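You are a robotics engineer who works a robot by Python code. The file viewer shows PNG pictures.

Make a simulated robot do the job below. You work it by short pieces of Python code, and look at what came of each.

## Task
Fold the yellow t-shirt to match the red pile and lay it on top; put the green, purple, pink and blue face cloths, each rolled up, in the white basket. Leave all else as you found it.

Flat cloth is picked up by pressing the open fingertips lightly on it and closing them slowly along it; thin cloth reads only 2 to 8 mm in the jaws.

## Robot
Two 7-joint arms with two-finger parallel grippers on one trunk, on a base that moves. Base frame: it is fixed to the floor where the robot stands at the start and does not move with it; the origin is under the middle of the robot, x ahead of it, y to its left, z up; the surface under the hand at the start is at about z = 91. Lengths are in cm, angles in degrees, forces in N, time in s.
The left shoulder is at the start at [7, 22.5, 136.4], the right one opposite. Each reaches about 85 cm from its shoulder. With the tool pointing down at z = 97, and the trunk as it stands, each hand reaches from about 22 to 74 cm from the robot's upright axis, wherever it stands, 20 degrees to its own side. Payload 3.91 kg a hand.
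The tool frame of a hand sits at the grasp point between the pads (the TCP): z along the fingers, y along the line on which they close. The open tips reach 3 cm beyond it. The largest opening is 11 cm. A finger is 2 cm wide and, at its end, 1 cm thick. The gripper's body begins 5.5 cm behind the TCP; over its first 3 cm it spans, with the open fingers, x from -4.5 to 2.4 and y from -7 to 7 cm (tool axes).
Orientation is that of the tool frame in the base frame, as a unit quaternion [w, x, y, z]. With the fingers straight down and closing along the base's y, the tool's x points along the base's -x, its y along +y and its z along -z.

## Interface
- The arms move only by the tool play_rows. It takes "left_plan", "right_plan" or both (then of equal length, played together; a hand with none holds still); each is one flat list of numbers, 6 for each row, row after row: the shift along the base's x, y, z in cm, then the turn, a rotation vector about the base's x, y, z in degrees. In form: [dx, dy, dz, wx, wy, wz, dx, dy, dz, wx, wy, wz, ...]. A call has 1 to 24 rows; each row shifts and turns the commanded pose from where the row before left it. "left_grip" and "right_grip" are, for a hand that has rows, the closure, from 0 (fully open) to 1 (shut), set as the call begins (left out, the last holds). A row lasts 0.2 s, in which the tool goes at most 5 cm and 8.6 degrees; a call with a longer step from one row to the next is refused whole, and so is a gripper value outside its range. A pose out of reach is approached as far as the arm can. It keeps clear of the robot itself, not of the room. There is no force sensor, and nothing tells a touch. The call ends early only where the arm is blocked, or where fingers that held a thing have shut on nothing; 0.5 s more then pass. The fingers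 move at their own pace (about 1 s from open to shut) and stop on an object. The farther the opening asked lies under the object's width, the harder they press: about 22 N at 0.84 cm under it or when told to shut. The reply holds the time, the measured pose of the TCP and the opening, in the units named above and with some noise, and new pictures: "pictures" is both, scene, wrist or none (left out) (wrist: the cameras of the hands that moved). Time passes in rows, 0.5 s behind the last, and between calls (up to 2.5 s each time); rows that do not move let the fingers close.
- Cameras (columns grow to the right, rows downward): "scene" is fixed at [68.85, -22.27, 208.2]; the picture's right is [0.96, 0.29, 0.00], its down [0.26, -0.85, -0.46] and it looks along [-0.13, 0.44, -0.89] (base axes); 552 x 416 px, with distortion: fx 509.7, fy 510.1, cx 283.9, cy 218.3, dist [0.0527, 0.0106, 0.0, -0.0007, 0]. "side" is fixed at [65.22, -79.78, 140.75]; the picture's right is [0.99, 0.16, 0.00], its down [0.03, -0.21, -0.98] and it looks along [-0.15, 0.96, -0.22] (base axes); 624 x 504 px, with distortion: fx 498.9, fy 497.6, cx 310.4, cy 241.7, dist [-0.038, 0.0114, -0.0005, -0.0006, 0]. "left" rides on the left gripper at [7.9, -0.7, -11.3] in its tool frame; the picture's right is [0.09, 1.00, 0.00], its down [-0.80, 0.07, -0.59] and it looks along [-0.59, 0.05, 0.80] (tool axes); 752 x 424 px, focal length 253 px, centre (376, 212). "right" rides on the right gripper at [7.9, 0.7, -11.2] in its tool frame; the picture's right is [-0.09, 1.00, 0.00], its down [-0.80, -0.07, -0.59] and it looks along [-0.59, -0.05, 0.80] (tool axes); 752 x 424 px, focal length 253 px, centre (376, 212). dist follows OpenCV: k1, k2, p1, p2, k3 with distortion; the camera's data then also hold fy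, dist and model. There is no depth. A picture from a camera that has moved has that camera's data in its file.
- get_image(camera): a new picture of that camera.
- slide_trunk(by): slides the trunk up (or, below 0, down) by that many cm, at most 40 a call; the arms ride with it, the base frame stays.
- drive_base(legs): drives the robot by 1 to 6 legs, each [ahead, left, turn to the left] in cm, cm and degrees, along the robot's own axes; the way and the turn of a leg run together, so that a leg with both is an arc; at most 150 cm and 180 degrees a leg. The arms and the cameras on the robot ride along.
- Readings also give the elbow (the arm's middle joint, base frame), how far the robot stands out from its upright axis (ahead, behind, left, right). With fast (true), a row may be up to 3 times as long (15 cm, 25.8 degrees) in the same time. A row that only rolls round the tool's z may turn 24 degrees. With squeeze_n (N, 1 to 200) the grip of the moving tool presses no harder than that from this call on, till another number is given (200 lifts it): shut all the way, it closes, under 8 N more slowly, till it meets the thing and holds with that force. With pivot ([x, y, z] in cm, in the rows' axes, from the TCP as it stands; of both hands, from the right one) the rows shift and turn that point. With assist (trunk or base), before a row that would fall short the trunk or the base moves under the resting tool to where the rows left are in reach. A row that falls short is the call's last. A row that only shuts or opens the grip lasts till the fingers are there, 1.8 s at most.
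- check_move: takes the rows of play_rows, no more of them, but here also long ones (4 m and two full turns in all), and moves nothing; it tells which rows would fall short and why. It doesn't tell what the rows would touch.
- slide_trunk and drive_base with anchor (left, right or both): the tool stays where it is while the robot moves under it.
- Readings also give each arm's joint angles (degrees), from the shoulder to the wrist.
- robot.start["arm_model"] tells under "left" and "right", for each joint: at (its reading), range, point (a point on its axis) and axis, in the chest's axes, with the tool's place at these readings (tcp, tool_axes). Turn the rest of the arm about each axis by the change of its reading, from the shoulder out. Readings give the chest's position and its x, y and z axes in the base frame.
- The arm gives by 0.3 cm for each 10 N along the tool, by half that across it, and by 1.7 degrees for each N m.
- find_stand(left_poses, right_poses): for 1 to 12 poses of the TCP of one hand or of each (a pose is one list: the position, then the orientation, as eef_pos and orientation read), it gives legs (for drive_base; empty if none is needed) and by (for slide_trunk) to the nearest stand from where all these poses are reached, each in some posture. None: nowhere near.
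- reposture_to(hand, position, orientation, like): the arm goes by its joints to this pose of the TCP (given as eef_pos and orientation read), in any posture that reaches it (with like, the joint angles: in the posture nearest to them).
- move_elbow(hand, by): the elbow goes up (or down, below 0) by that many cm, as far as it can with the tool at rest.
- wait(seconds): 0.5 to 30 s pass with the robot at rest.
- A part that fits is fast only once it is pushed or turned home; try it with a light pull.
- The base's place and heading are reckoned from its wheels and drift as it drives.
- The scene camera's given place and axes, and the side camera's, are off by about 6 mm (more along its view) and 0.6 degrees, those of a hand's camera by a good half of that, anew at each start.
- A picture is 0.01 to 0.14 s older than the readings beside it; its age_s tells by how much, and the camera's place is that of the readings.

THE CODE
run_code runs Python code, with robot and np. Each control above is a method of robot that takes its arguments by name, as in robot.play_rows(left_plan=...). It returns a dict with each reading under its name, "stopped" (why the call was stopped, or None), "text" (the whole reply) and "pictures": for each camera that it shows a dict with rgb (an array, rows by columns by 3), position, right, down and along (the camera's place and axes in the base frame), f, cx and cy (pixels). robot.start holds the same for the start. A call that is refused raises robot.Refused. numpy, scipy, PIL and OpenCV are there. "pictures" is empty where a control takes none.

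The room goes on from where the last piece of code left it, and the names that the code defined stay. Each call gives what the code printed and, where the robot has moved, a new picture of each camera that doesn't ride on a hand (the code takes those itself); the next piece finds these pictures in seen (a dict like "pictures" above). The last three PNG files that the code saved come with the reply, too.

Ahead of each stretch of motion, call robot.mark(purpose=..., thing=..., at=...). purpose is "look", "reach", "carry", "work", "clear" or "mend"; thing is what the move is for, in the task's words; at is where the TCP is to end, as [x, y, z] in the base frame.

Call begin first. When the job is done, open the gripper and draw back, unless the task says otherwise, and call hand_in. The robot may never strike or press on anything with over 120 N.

Request:
begin()

```text
The code runs in /workdir/runs/start0.
t: 0.0
left_eef_pos: [24.81, 18.23, 154.26]
left_orientation: [0.0, 0.003, 1.0, 0.0]
left_gripper_width: 11.0
left_joint angles: [18.5, 146.3, 25.4, 107.2, 53.3, 115.2, -92.9]
left_elbow: [0.6, 38.4, 161.1]
right_eef_pos: [37.32, -4.45, 153.35]
right_orientation: [-0.001, 0.0, 1.0, -0.001]
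right_gripper_width: 11.0
right_joint angles: [164.4, 12.3, -138.0, 78.8, 70.0, 110.8, -71.7]
right_elbow: [16.4, -27.6, 164.5]
trunk travel left (down, up): [-85.9, 8.1]
robot x, y, heading: [0.01, -0.15, -0.0]
stands out: [44.0, 26.0, 46.0, 35.0]
chest position: [0.32, 0.1, 136.34]
chest axes: [[1.0, 0.0, -0.0023], [0.0, 1.0, -0.0007], [0.0023, 0.0007, 1.0]]
at 0 s; pictures: scene, side
```

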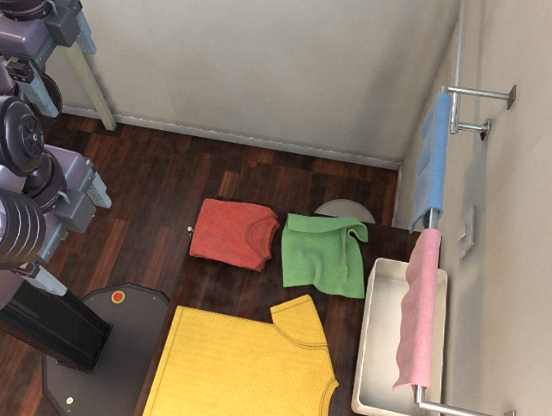

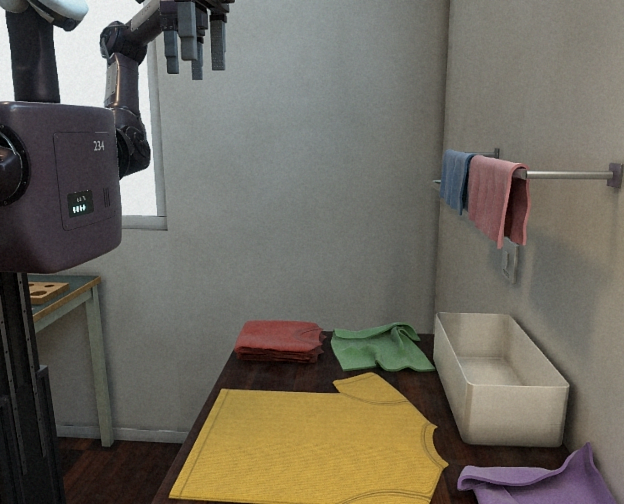

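```python
import numpy as np, cv2, json
from PIL import Image
print({k:(v if k not in('pictures','arm_model') else '...') for k,v in robot.start.items()})
print(robot.start['arm_model'])
P={}
for c in ['scene','side','left','right']:
    r=robot.get_image(camera=c)
    p=r['pictures'][c]; P[c]=p
    print(c,{k:v for k,v in p.items() if k!='rgb'})
Image.fromarray(P['left']['rgb']).resize((1504,848),Image.LANCZOS).save('l.png')
Image.fromarray(P['right']['rgb']).resize((1504,848),Image.LANCZOS).save('r.png')
Image.fromarray(P['scene']['rgb']).resize((1656,1248),Image.LANCZOS).save('s.png')
```

```text
{'stopped': None, 'text': 't: 0.0\nleft_eef_pos: [24.81, 18.23, 154.26]\nleft_orientation: [0.0, 0.003, 1.0, 0.0]\nleft_gripper_width: 11.0\nleft_joint angles: [18.5, 146.3, 25.4, 107.2, 53.3, 115.2, -92.9]\nleft_elbow: [0.6, 38.4, 161.1]\nright_eef_pos: [37.32, -4.45, 153.35]\nright_orientation: [-0.001, 0.0, 1.0, -0.001]\nright_gripper_width: 11.0\nright_joint angles: [164.4, 12.3, -138.0, 78.8, 70.0, 110.8, -71.7]\nright_elbow: [16.4, -27.6, 164.5]\ntrunk travel left (down, up): [-85.9, 8.1]\nrobot x, y, heading: [0.01, -0.15, -0.0]\nstands out: [44.0, 26.0, 46.0, 35.0]\nchest position: [0.32, 0.1, 136.34]\nchest axes: [[1.0, 0.0, -0.0023], [0.0, 1.0, -0.0007], [0.0023, 0.0007, 1.0]]', 't': 0.0, 'left_eef_pos': [24.81, 18.23, 154.26], 'left_orientation': [0.0, 0.003, 1.0, 0.0], 'left_gripper_width': 11.0, 'left_joint angles': [18.5, 146.3, 25.4, 107.2, 53.3, 115.2, -92.9], 'left_elbow': [0.6, 38.4, 161.1], 'right_eef_pos': [37.32, -4.45, 153.35], 'right_orientation': [-0.001, 0.0, 1.0, -0.001], 'right_gripper_width': 11.0, 'right_joint angles': [164.4, 12.3, -138.0, 78.8, 70.0, 110.8, -71.7], 'right_elbow': [16.4, -27.6, 164.5], 'trunk travel left (down, up)': [-85.9, 8.1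], 'robot x, y, heading': [0.01, -0.15, -0.0], 'stands out': [44.0, 26.0, 46.0, 35.0], 'chest position': [0.32, 0.1, 136.34], 'chest axes': [[1.0, 0.0, -0.0023], [0.0, 1.0, -0.0007], [0.0023, 0.0007, 1.0]], 'pictures': '...', 'arm_model': '...'}
{'left': {'at': [18.48, 146.34, 25.38, 107.18, 53.34, 115.18, -92.87], 'range': [[-66.0, 170.0], [-23.0, 147.0], [-147.0, 147.0], [2.0, 144.0], [-84.0, 84.0], [-115.0, 115.0], [-172.0, 172.0]], 'point': [[6.68, 15.4, 0.05], [6.68, 22.4, 0.05], [4.29, 27.39, 7.15], [0.27, 38.3, 24.75], [23.71, 24.76, 33.9], [23.99, 17.98, 37.08], [24.02, 17.99, 31.58]], 'axis': [[0.0, -1.0, -0.0007], [0.9477, -0.0002, 0.3192], [0.2657, -0.5537, -0.7892], [0.5661, 0.7522, -0.3372], [0.0233, -0.4235, -0.9056], [0.999, 0.0442, 0.005], [-0.0049, -0.0018, 1.0]], 'slides': [False, False, False, False, False, False, False], 'tcp': [24.09, 18.01, 18.08], 'tool_axes': [[-1.0, 0.0059, -0.0049], [0.0059, 1.0, 0.0018], [0.0049, 0.0018, -1.0]]}, 'right': {'at': [164.41, 12.35, -138.04, 78.81, 70.02, 110.8, -71.66], 'range': [[-66.0, 170.0], [-23.0, 147.0], [-147.0, 147.0], [2.0, 144.0], [-84.0, 84.0], [-115.0, 115.0], [-172.0, 172.0]], 'point': [[6.68, -15.6, 0.02], [6.68, -22.6, 0.02], [9.02, -24.53, 8.49], [16.0, -27.72, 28.14], [38.76, -11.32, 33.54], [36.54, -4.67, 36.2], [36.56, -4.67, 30.7]], 'axis': [[0.0, -1.0, -0.0007], [0.9638, 0.0002, -0.2665], [0.2603, -0.2145, 0.9414], [-0.602, 0.7262, 0.332], [0.109, -0.3371, 0.9351], [-0.9491, -0.315, -0.003], [0.0031, 0.0002, -1.0]], 'slides': [False, False, False, False, False, False, False], 'tcp': [36.6, -4.66, 17.2], 'tool_axes': [[-1.0, -0.0003, -0.0031], [-0.0003, 1.0, 0.0002], [0.0031, 0.0002, -1.0]]}}
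scene {'position': array([ 68.85, -22.27, 208.2 ]), 'right': array([0.9576, 0.288 , 0.    ]), 'down': array([ 0.2565, -0.8526, -0.4553]), 'along': array([-0.1311,  0.436 , -0.8903]), 'f': 509.7, 'cx': 283.9, 'cy': 218.3, 'fy': 510.1, 'dist': array([ 0.0527,  0.0106,  0.    , -0.0007,  0.    ]), 'model': 'radial', 'age_s': 0.048}
side {'position': array([ 65.22, -79.78, 140.75]), 'right': array([0.9874, 0.158 , 0.    ]), 'down': array([ 0.0343, -0.2145, -0.9761]), 'along': array([-0.1542,  0.9639, -0.2172]), 'f': 498.9, 'cx': 310.4, 'cy': 241.7, 'fy': 497.6, 'dist': array([-0.038 ,  0.0114, -0.0005, -0.0006,  0.    ]), 'model': 'radial', 'age_s': 0.073}
left {'position': array([ 17.07,  17.54, 165.59]), 'right': array([-8.350e-02,  9.965e-01, -5.000e-04]), 'down': array([0.8014, 0.0674, 0.5942]), 'along': array([ 0.5922,  0.0492, -0.8043]), 'f': 253.2, 'cx': 376.0, 'cy': 212.0, 'age_s': 0.046}
right {'position': array([ 29.4 ,  -3.72, 164.61]), 'right': array([ 0.0862,  0.9963, -0.0023]), 'down': array([ 0.8024, -0.0681,  0.593 ]), 'along': array([ 0.5906, -0.0531, -0.8052]), 'f': 253.2, 'cx': 376.0, 'cy': 212.0, 'age_s': 0.02}
at 0 s; pictures: l.png, r.png, s.png
```

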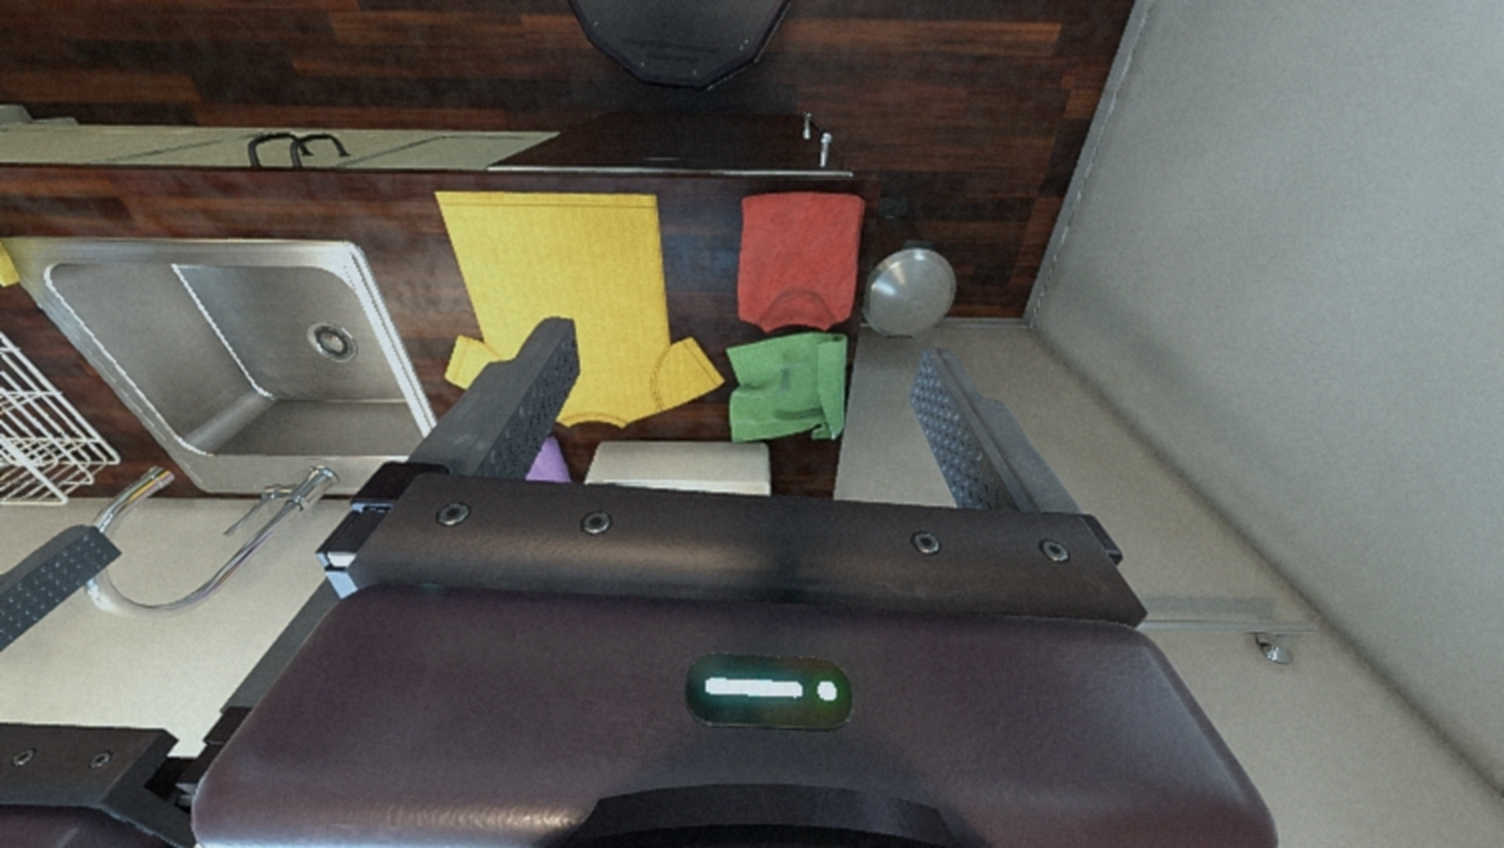

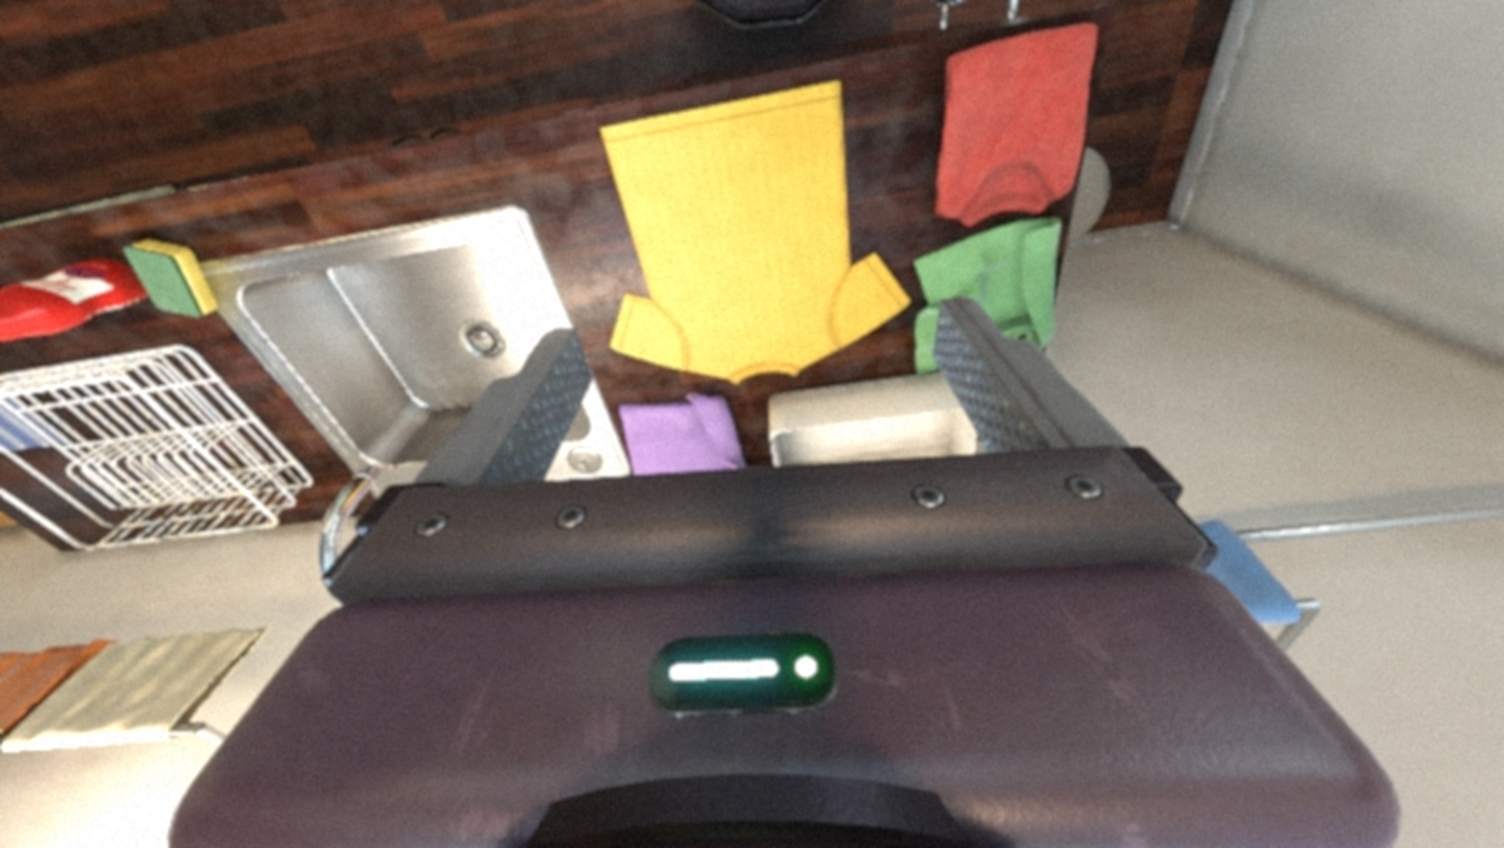

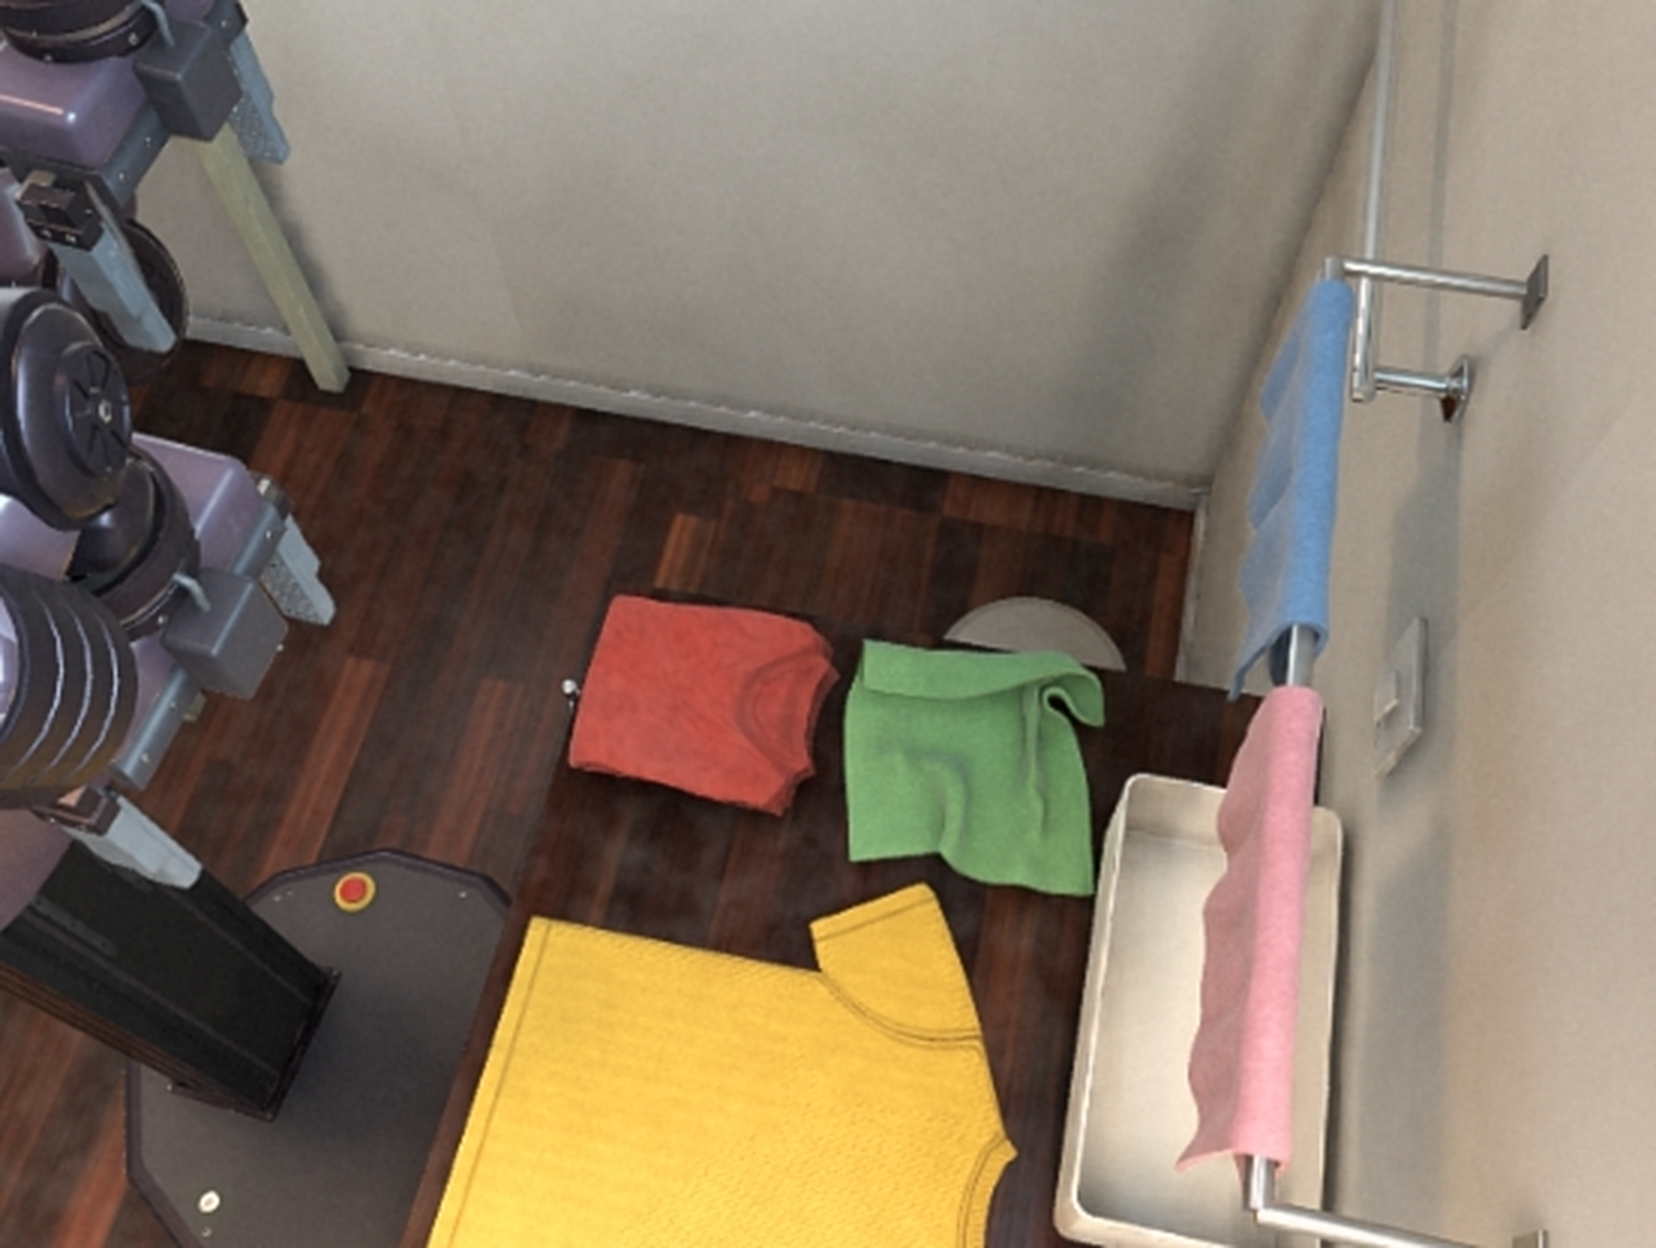

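```python
def dist_of(p):
    return np.array(p['dist'],float) if 'dist' in p and p['dist'] is not None else np.zeros(5)
def Kof(p):
    return np.array([[p['f'],0,p['cx']],[0,p.get('fy',p['f']),p['cy']],[0,0,1.]])
def Rof(p):
    return np.array([p['right'],p['down'],p['along']],float)
def proj(p,X):
    X=np.atleast_2d(np.array(X,float))
    c=(X-np.array(p['position']))@Rof(p).T
    x=c[:,0]/c[:,2];y=c[:,1]/c[:,2]
    k1,k2,p1,p2,k3=dist_of(p)
    r2=x*x+y*y
    g=1+k1*r2+k2*r2**2+k3*r2**3
    xd=x*g+2*p1*x*y+p2*(r2+2*x*x); yd=y*g+p1*(r2+2*y*y)+2*p2*x*y
    u=p['f']*xd+p['cx']; v=p.get('fy',p['f'])*yd+p['cy']
    u[c[:,2]<=0]=-1e4
    return np.stack([u,v],1)
def ray(p,uv):
    n=cv2.undistortPoints(np.array([[uv]],float),Kof(p),dist_of(p))[0,0]
    d=np.array([n[0],n[1],1.])@Rof(p)
    return np.array(p['position'],float),d/np.linalg.norm(d)
def onz(p,uv,z):
    o,d=ray(p,uv); return o+d*(z-o[2])/d[2]
def tri(*obs):
    A=np.zeros((3,3));b=np.zeros(3);L=[]
    for p,uv in obs:
        o,d=ray(p,uv);M=np.eye(3)-np.outer(d,d);A+=M;b+=M@o;L.append((o,M))
    X=np.linalg.solve(A,b)
    return X.round(2),[round(float(np.linalg.norm(M@(X-o))),2) for o,M in L]
def ortho(p,z,xr=(25,110),yr=(-50,60),s=10,grid=5):
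    # picture: up = +x, left = +y
    H=int((xr[1]-xr[0])*s);W=int((yr[1]-yr[0])*s)
    xs=xr[1]-(np.arange(H)+.5)/s; ys=yr[1]-(np.arange(W)+.5)/s
    XX,YY=np.meshgrid(xs,ys,indexing='ij')
    uv=proj(p,np.stack([XX.ravel(),YY.ravel(),np.full(XX.size,z)],1)).astype(np.float32)
    im=cv2.remap(np.ascontiguousarray(p['rgb']),uv[:,0].reshape(H,W),uv[:,1].reshape(H,W),cv2.INTER_CUBIC)
    if grid:
        ov=im.copy()
        for x in range(int(np.ceil(xr[0]/grid)*grid),int(xr[1])+1,grid):
            r=int((xr[1]-x)*s); cv2.line(ov,(0,r),(W,r),(255,255,255) if x%10==0 else (0,255,255),1)
        for y in range(int(np.ceil(yr[0]/grid)*grid),int(yr[1])+1,grid):
            c=int((yr[1]-y)*s); cv2.line(ov,(c,0),(c,H),(255,255,255) if y%10==0 else (0,255,255),1)
        im=cv2.addWeighted(im,.7,ov,.3,0)
        for x in range(int(np.ceil(xr[0]/grid)*grid),int(xr[1])+1,grid):
            cv2.putText(im,str(x),(2,int((xr[1]-x)*s)-2),0,.45,(255,255,255),1)
        for y in range(int(np.ceil(yr[0]/grid)*grid),int(yr[1])+1,grid):
            cv2.putText(im,str(y),(int((yr[1]-y)*s)+2,12),0,.45,(255,255,255),1)
    return im
def save(a,n): Image.fromarray(a).save(n)
def crop(p,box,k=4):
    a=p['rgb'][box[1]:box[3],box[0]:box[2]]
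    return np.array(Image.fromarray(np.ascontiguousarray(a)).resize((a.shape[1]*k,a.shape[0]*k),Image.LANCZOS))
P0=dict(P)
save(np.vstack([ortho(P['scene'],91,s=9),ortho(P['side'],91,s=9)]),'a.png')
save(np.vstack([ortho(P['left'],91,s=9),ortho(P['right'],91,s=9)]),'b.png')
save(crop(P['side'],(150,130,624,504),3),'c.png')
```

```text
at 0 s; pictures: a.png, b.png, c.png
```

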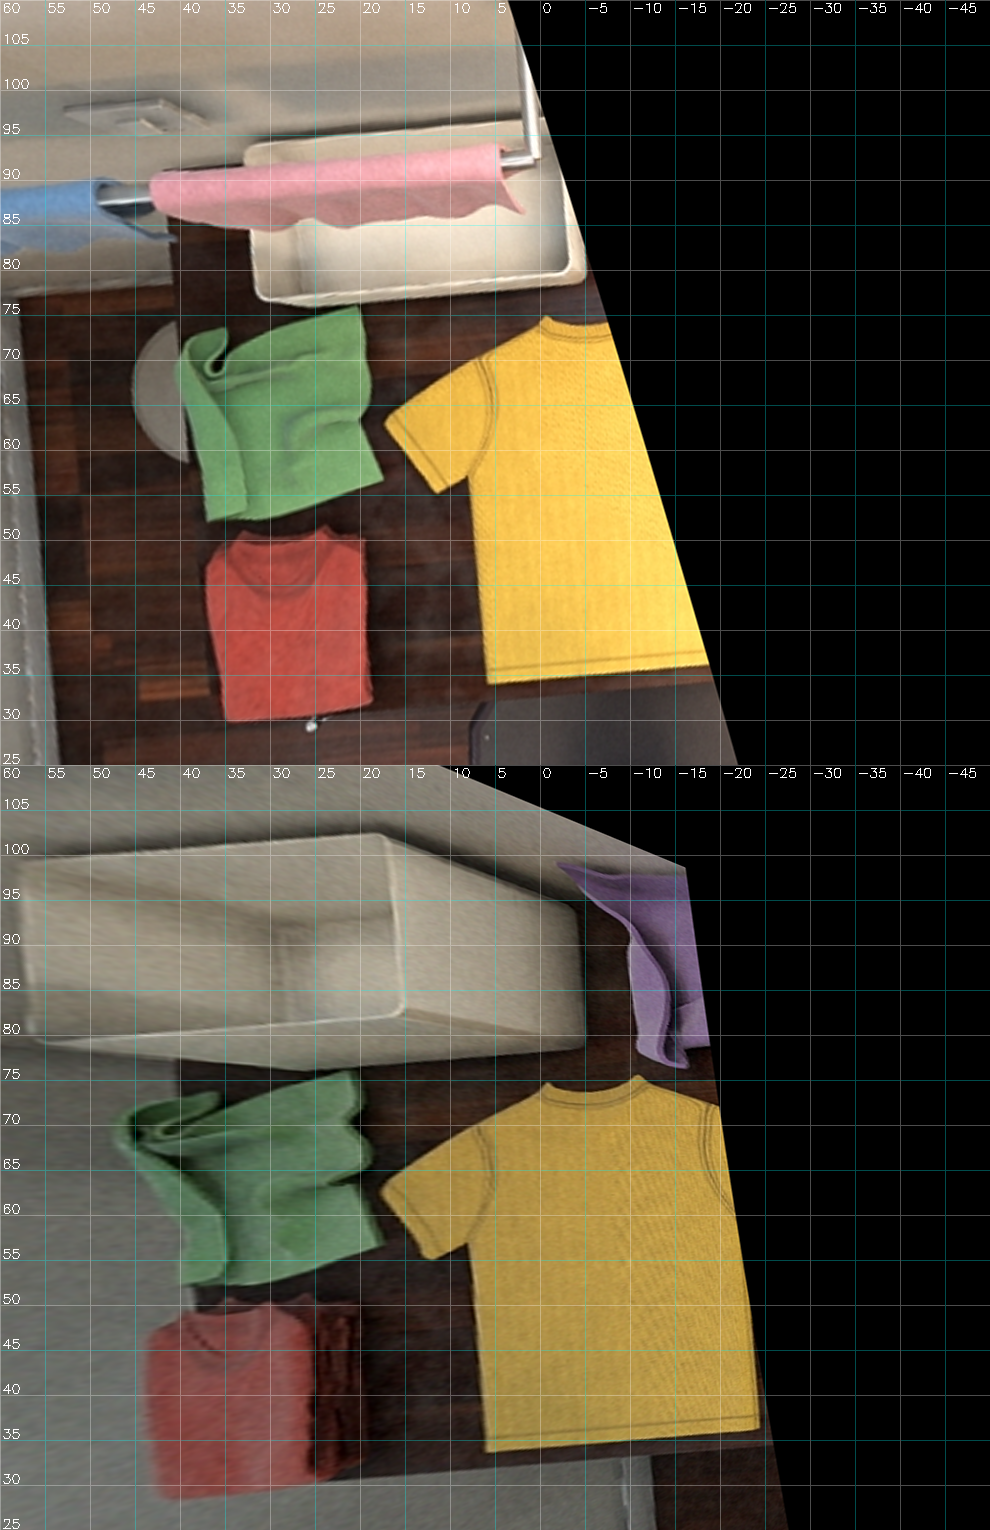

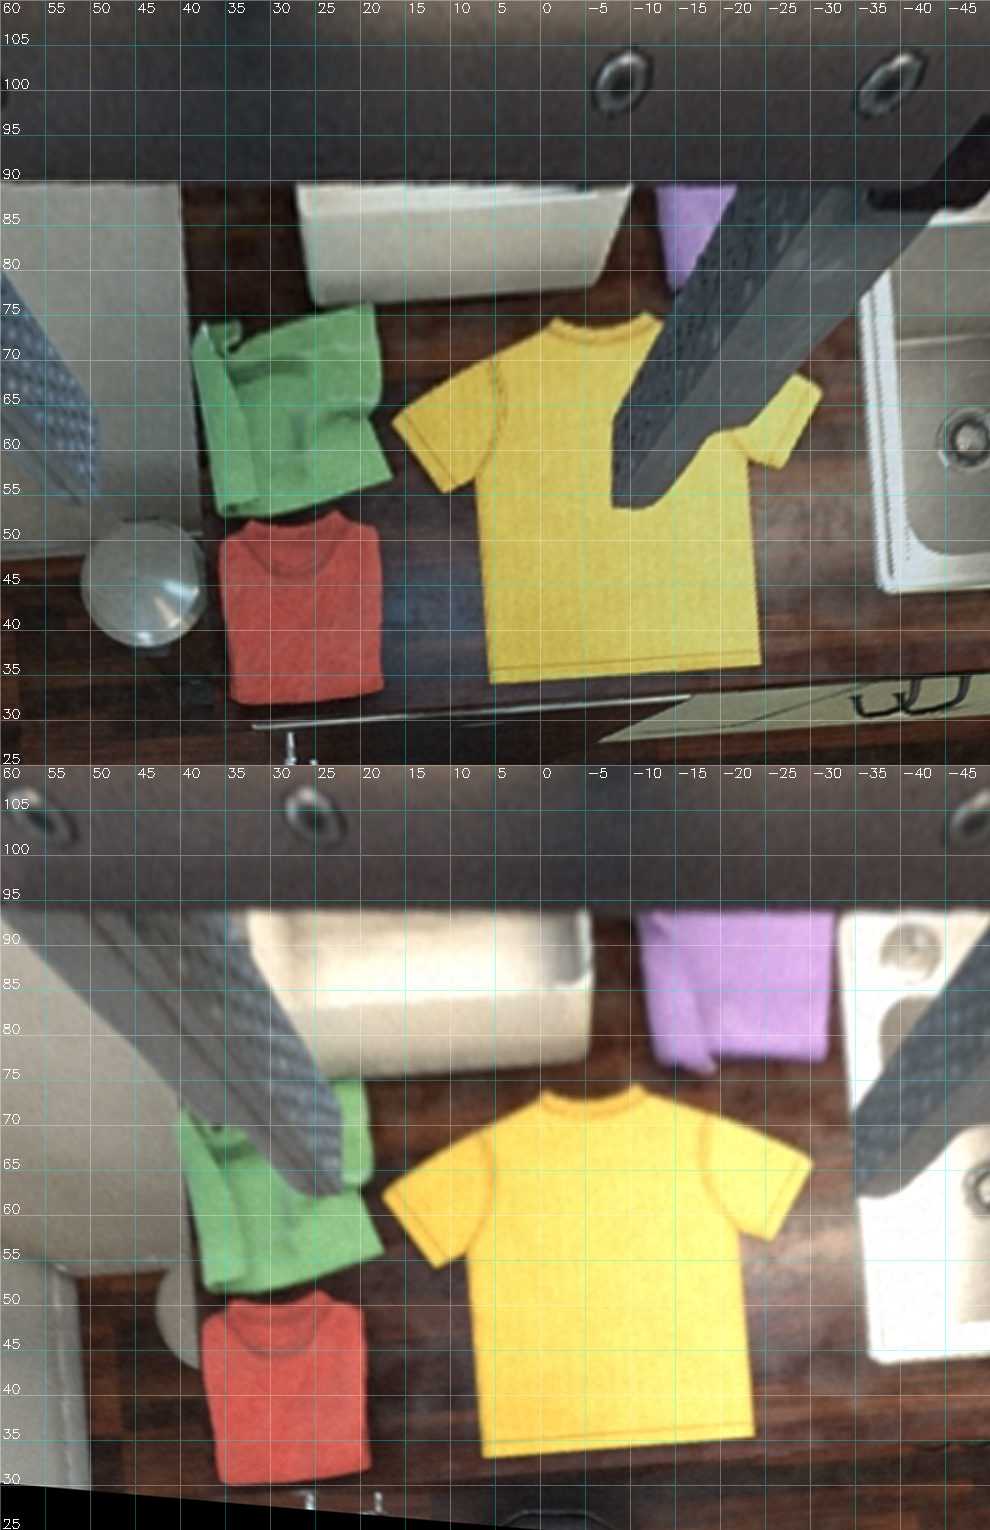

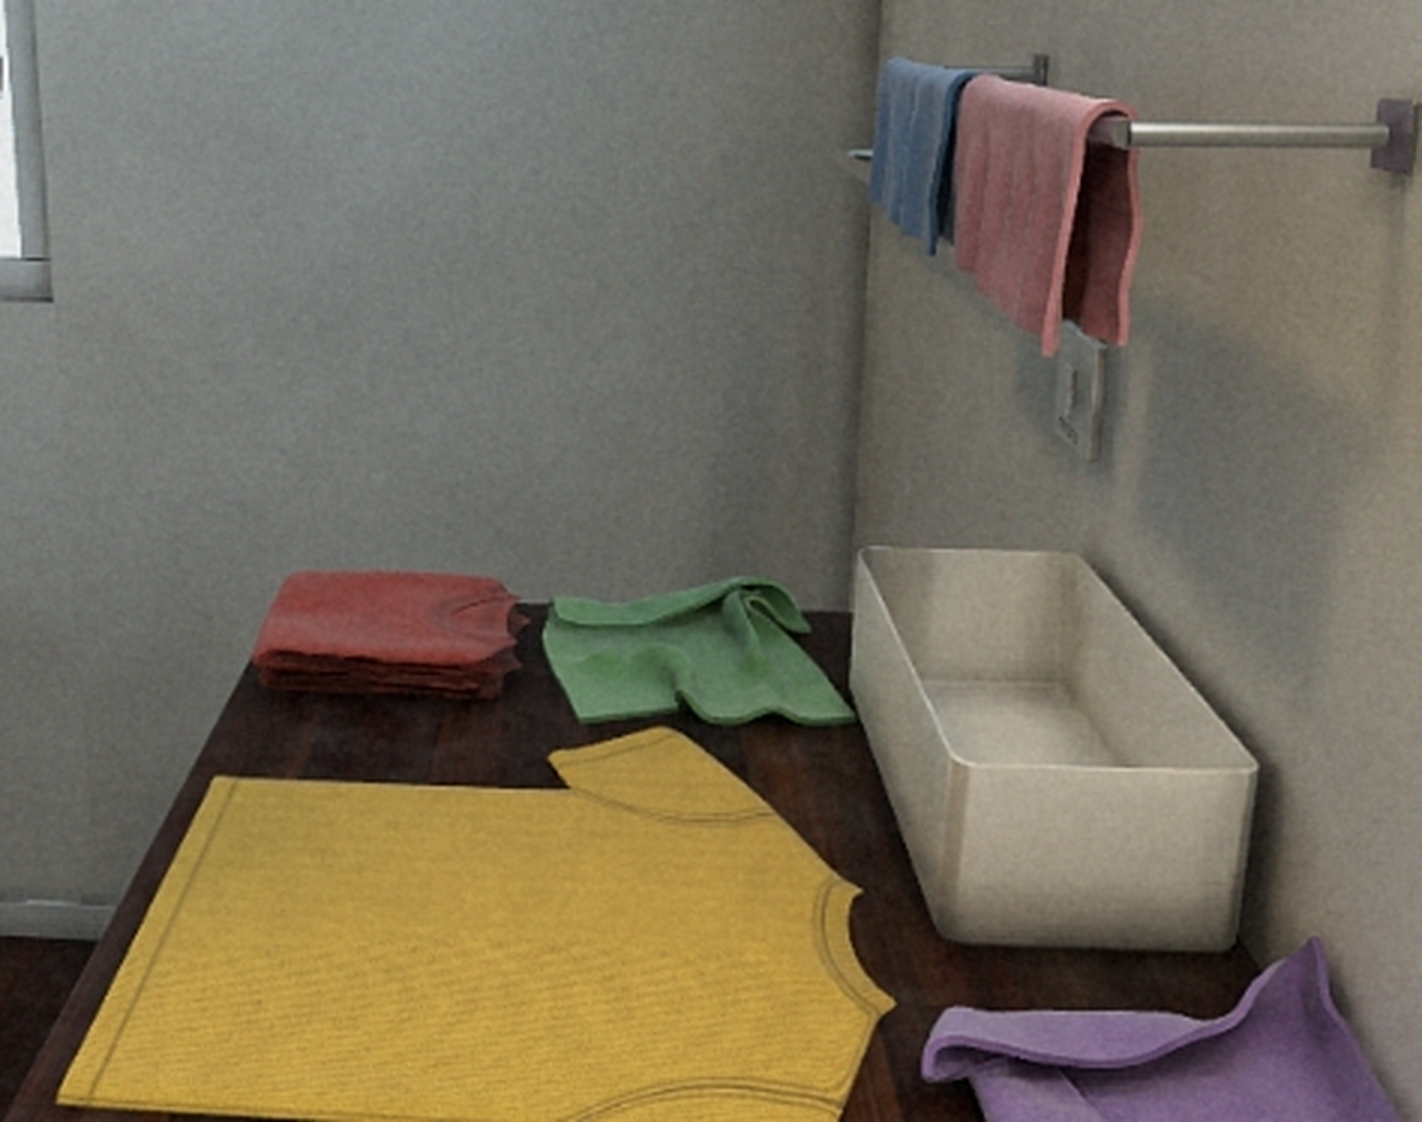

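```python
import time
def grab(c,n=1):
    ps=[robot.get_image(camera=c)['pictures'][c] for i in range(n)]
    p=dict(ps[-1]); p['rgb']=np.mean([q['rgb'].astype(float) for q in ps],0).round().astype(np.uint8)
    return p
t0=time.time()
for c in ['scene','side','left','right']: P0[c]=grab(c,5)
print(time.time()-t0)
def gam(a,g=0.7): return (255*(a/255.)**g).astype(np.uint8)
save(np.vstack([gam(crop(P0['side'],(225,305,445,385),7)),gam(crop(P0['scene'],(175,185,395,305),7))]),'a.png')
save(gam(crop(P0['side'],(0,0,312,252),5)),'b.png')
save(np.hstack([gam(crop(P0['left'],(355,85,445,225),8)),gam(crop(P0['right'],(460,0,560,140),8))]),'c.png')
```

```text
7.077965021133423
at 0 s; pictures: a.png, b.png, c.png
```

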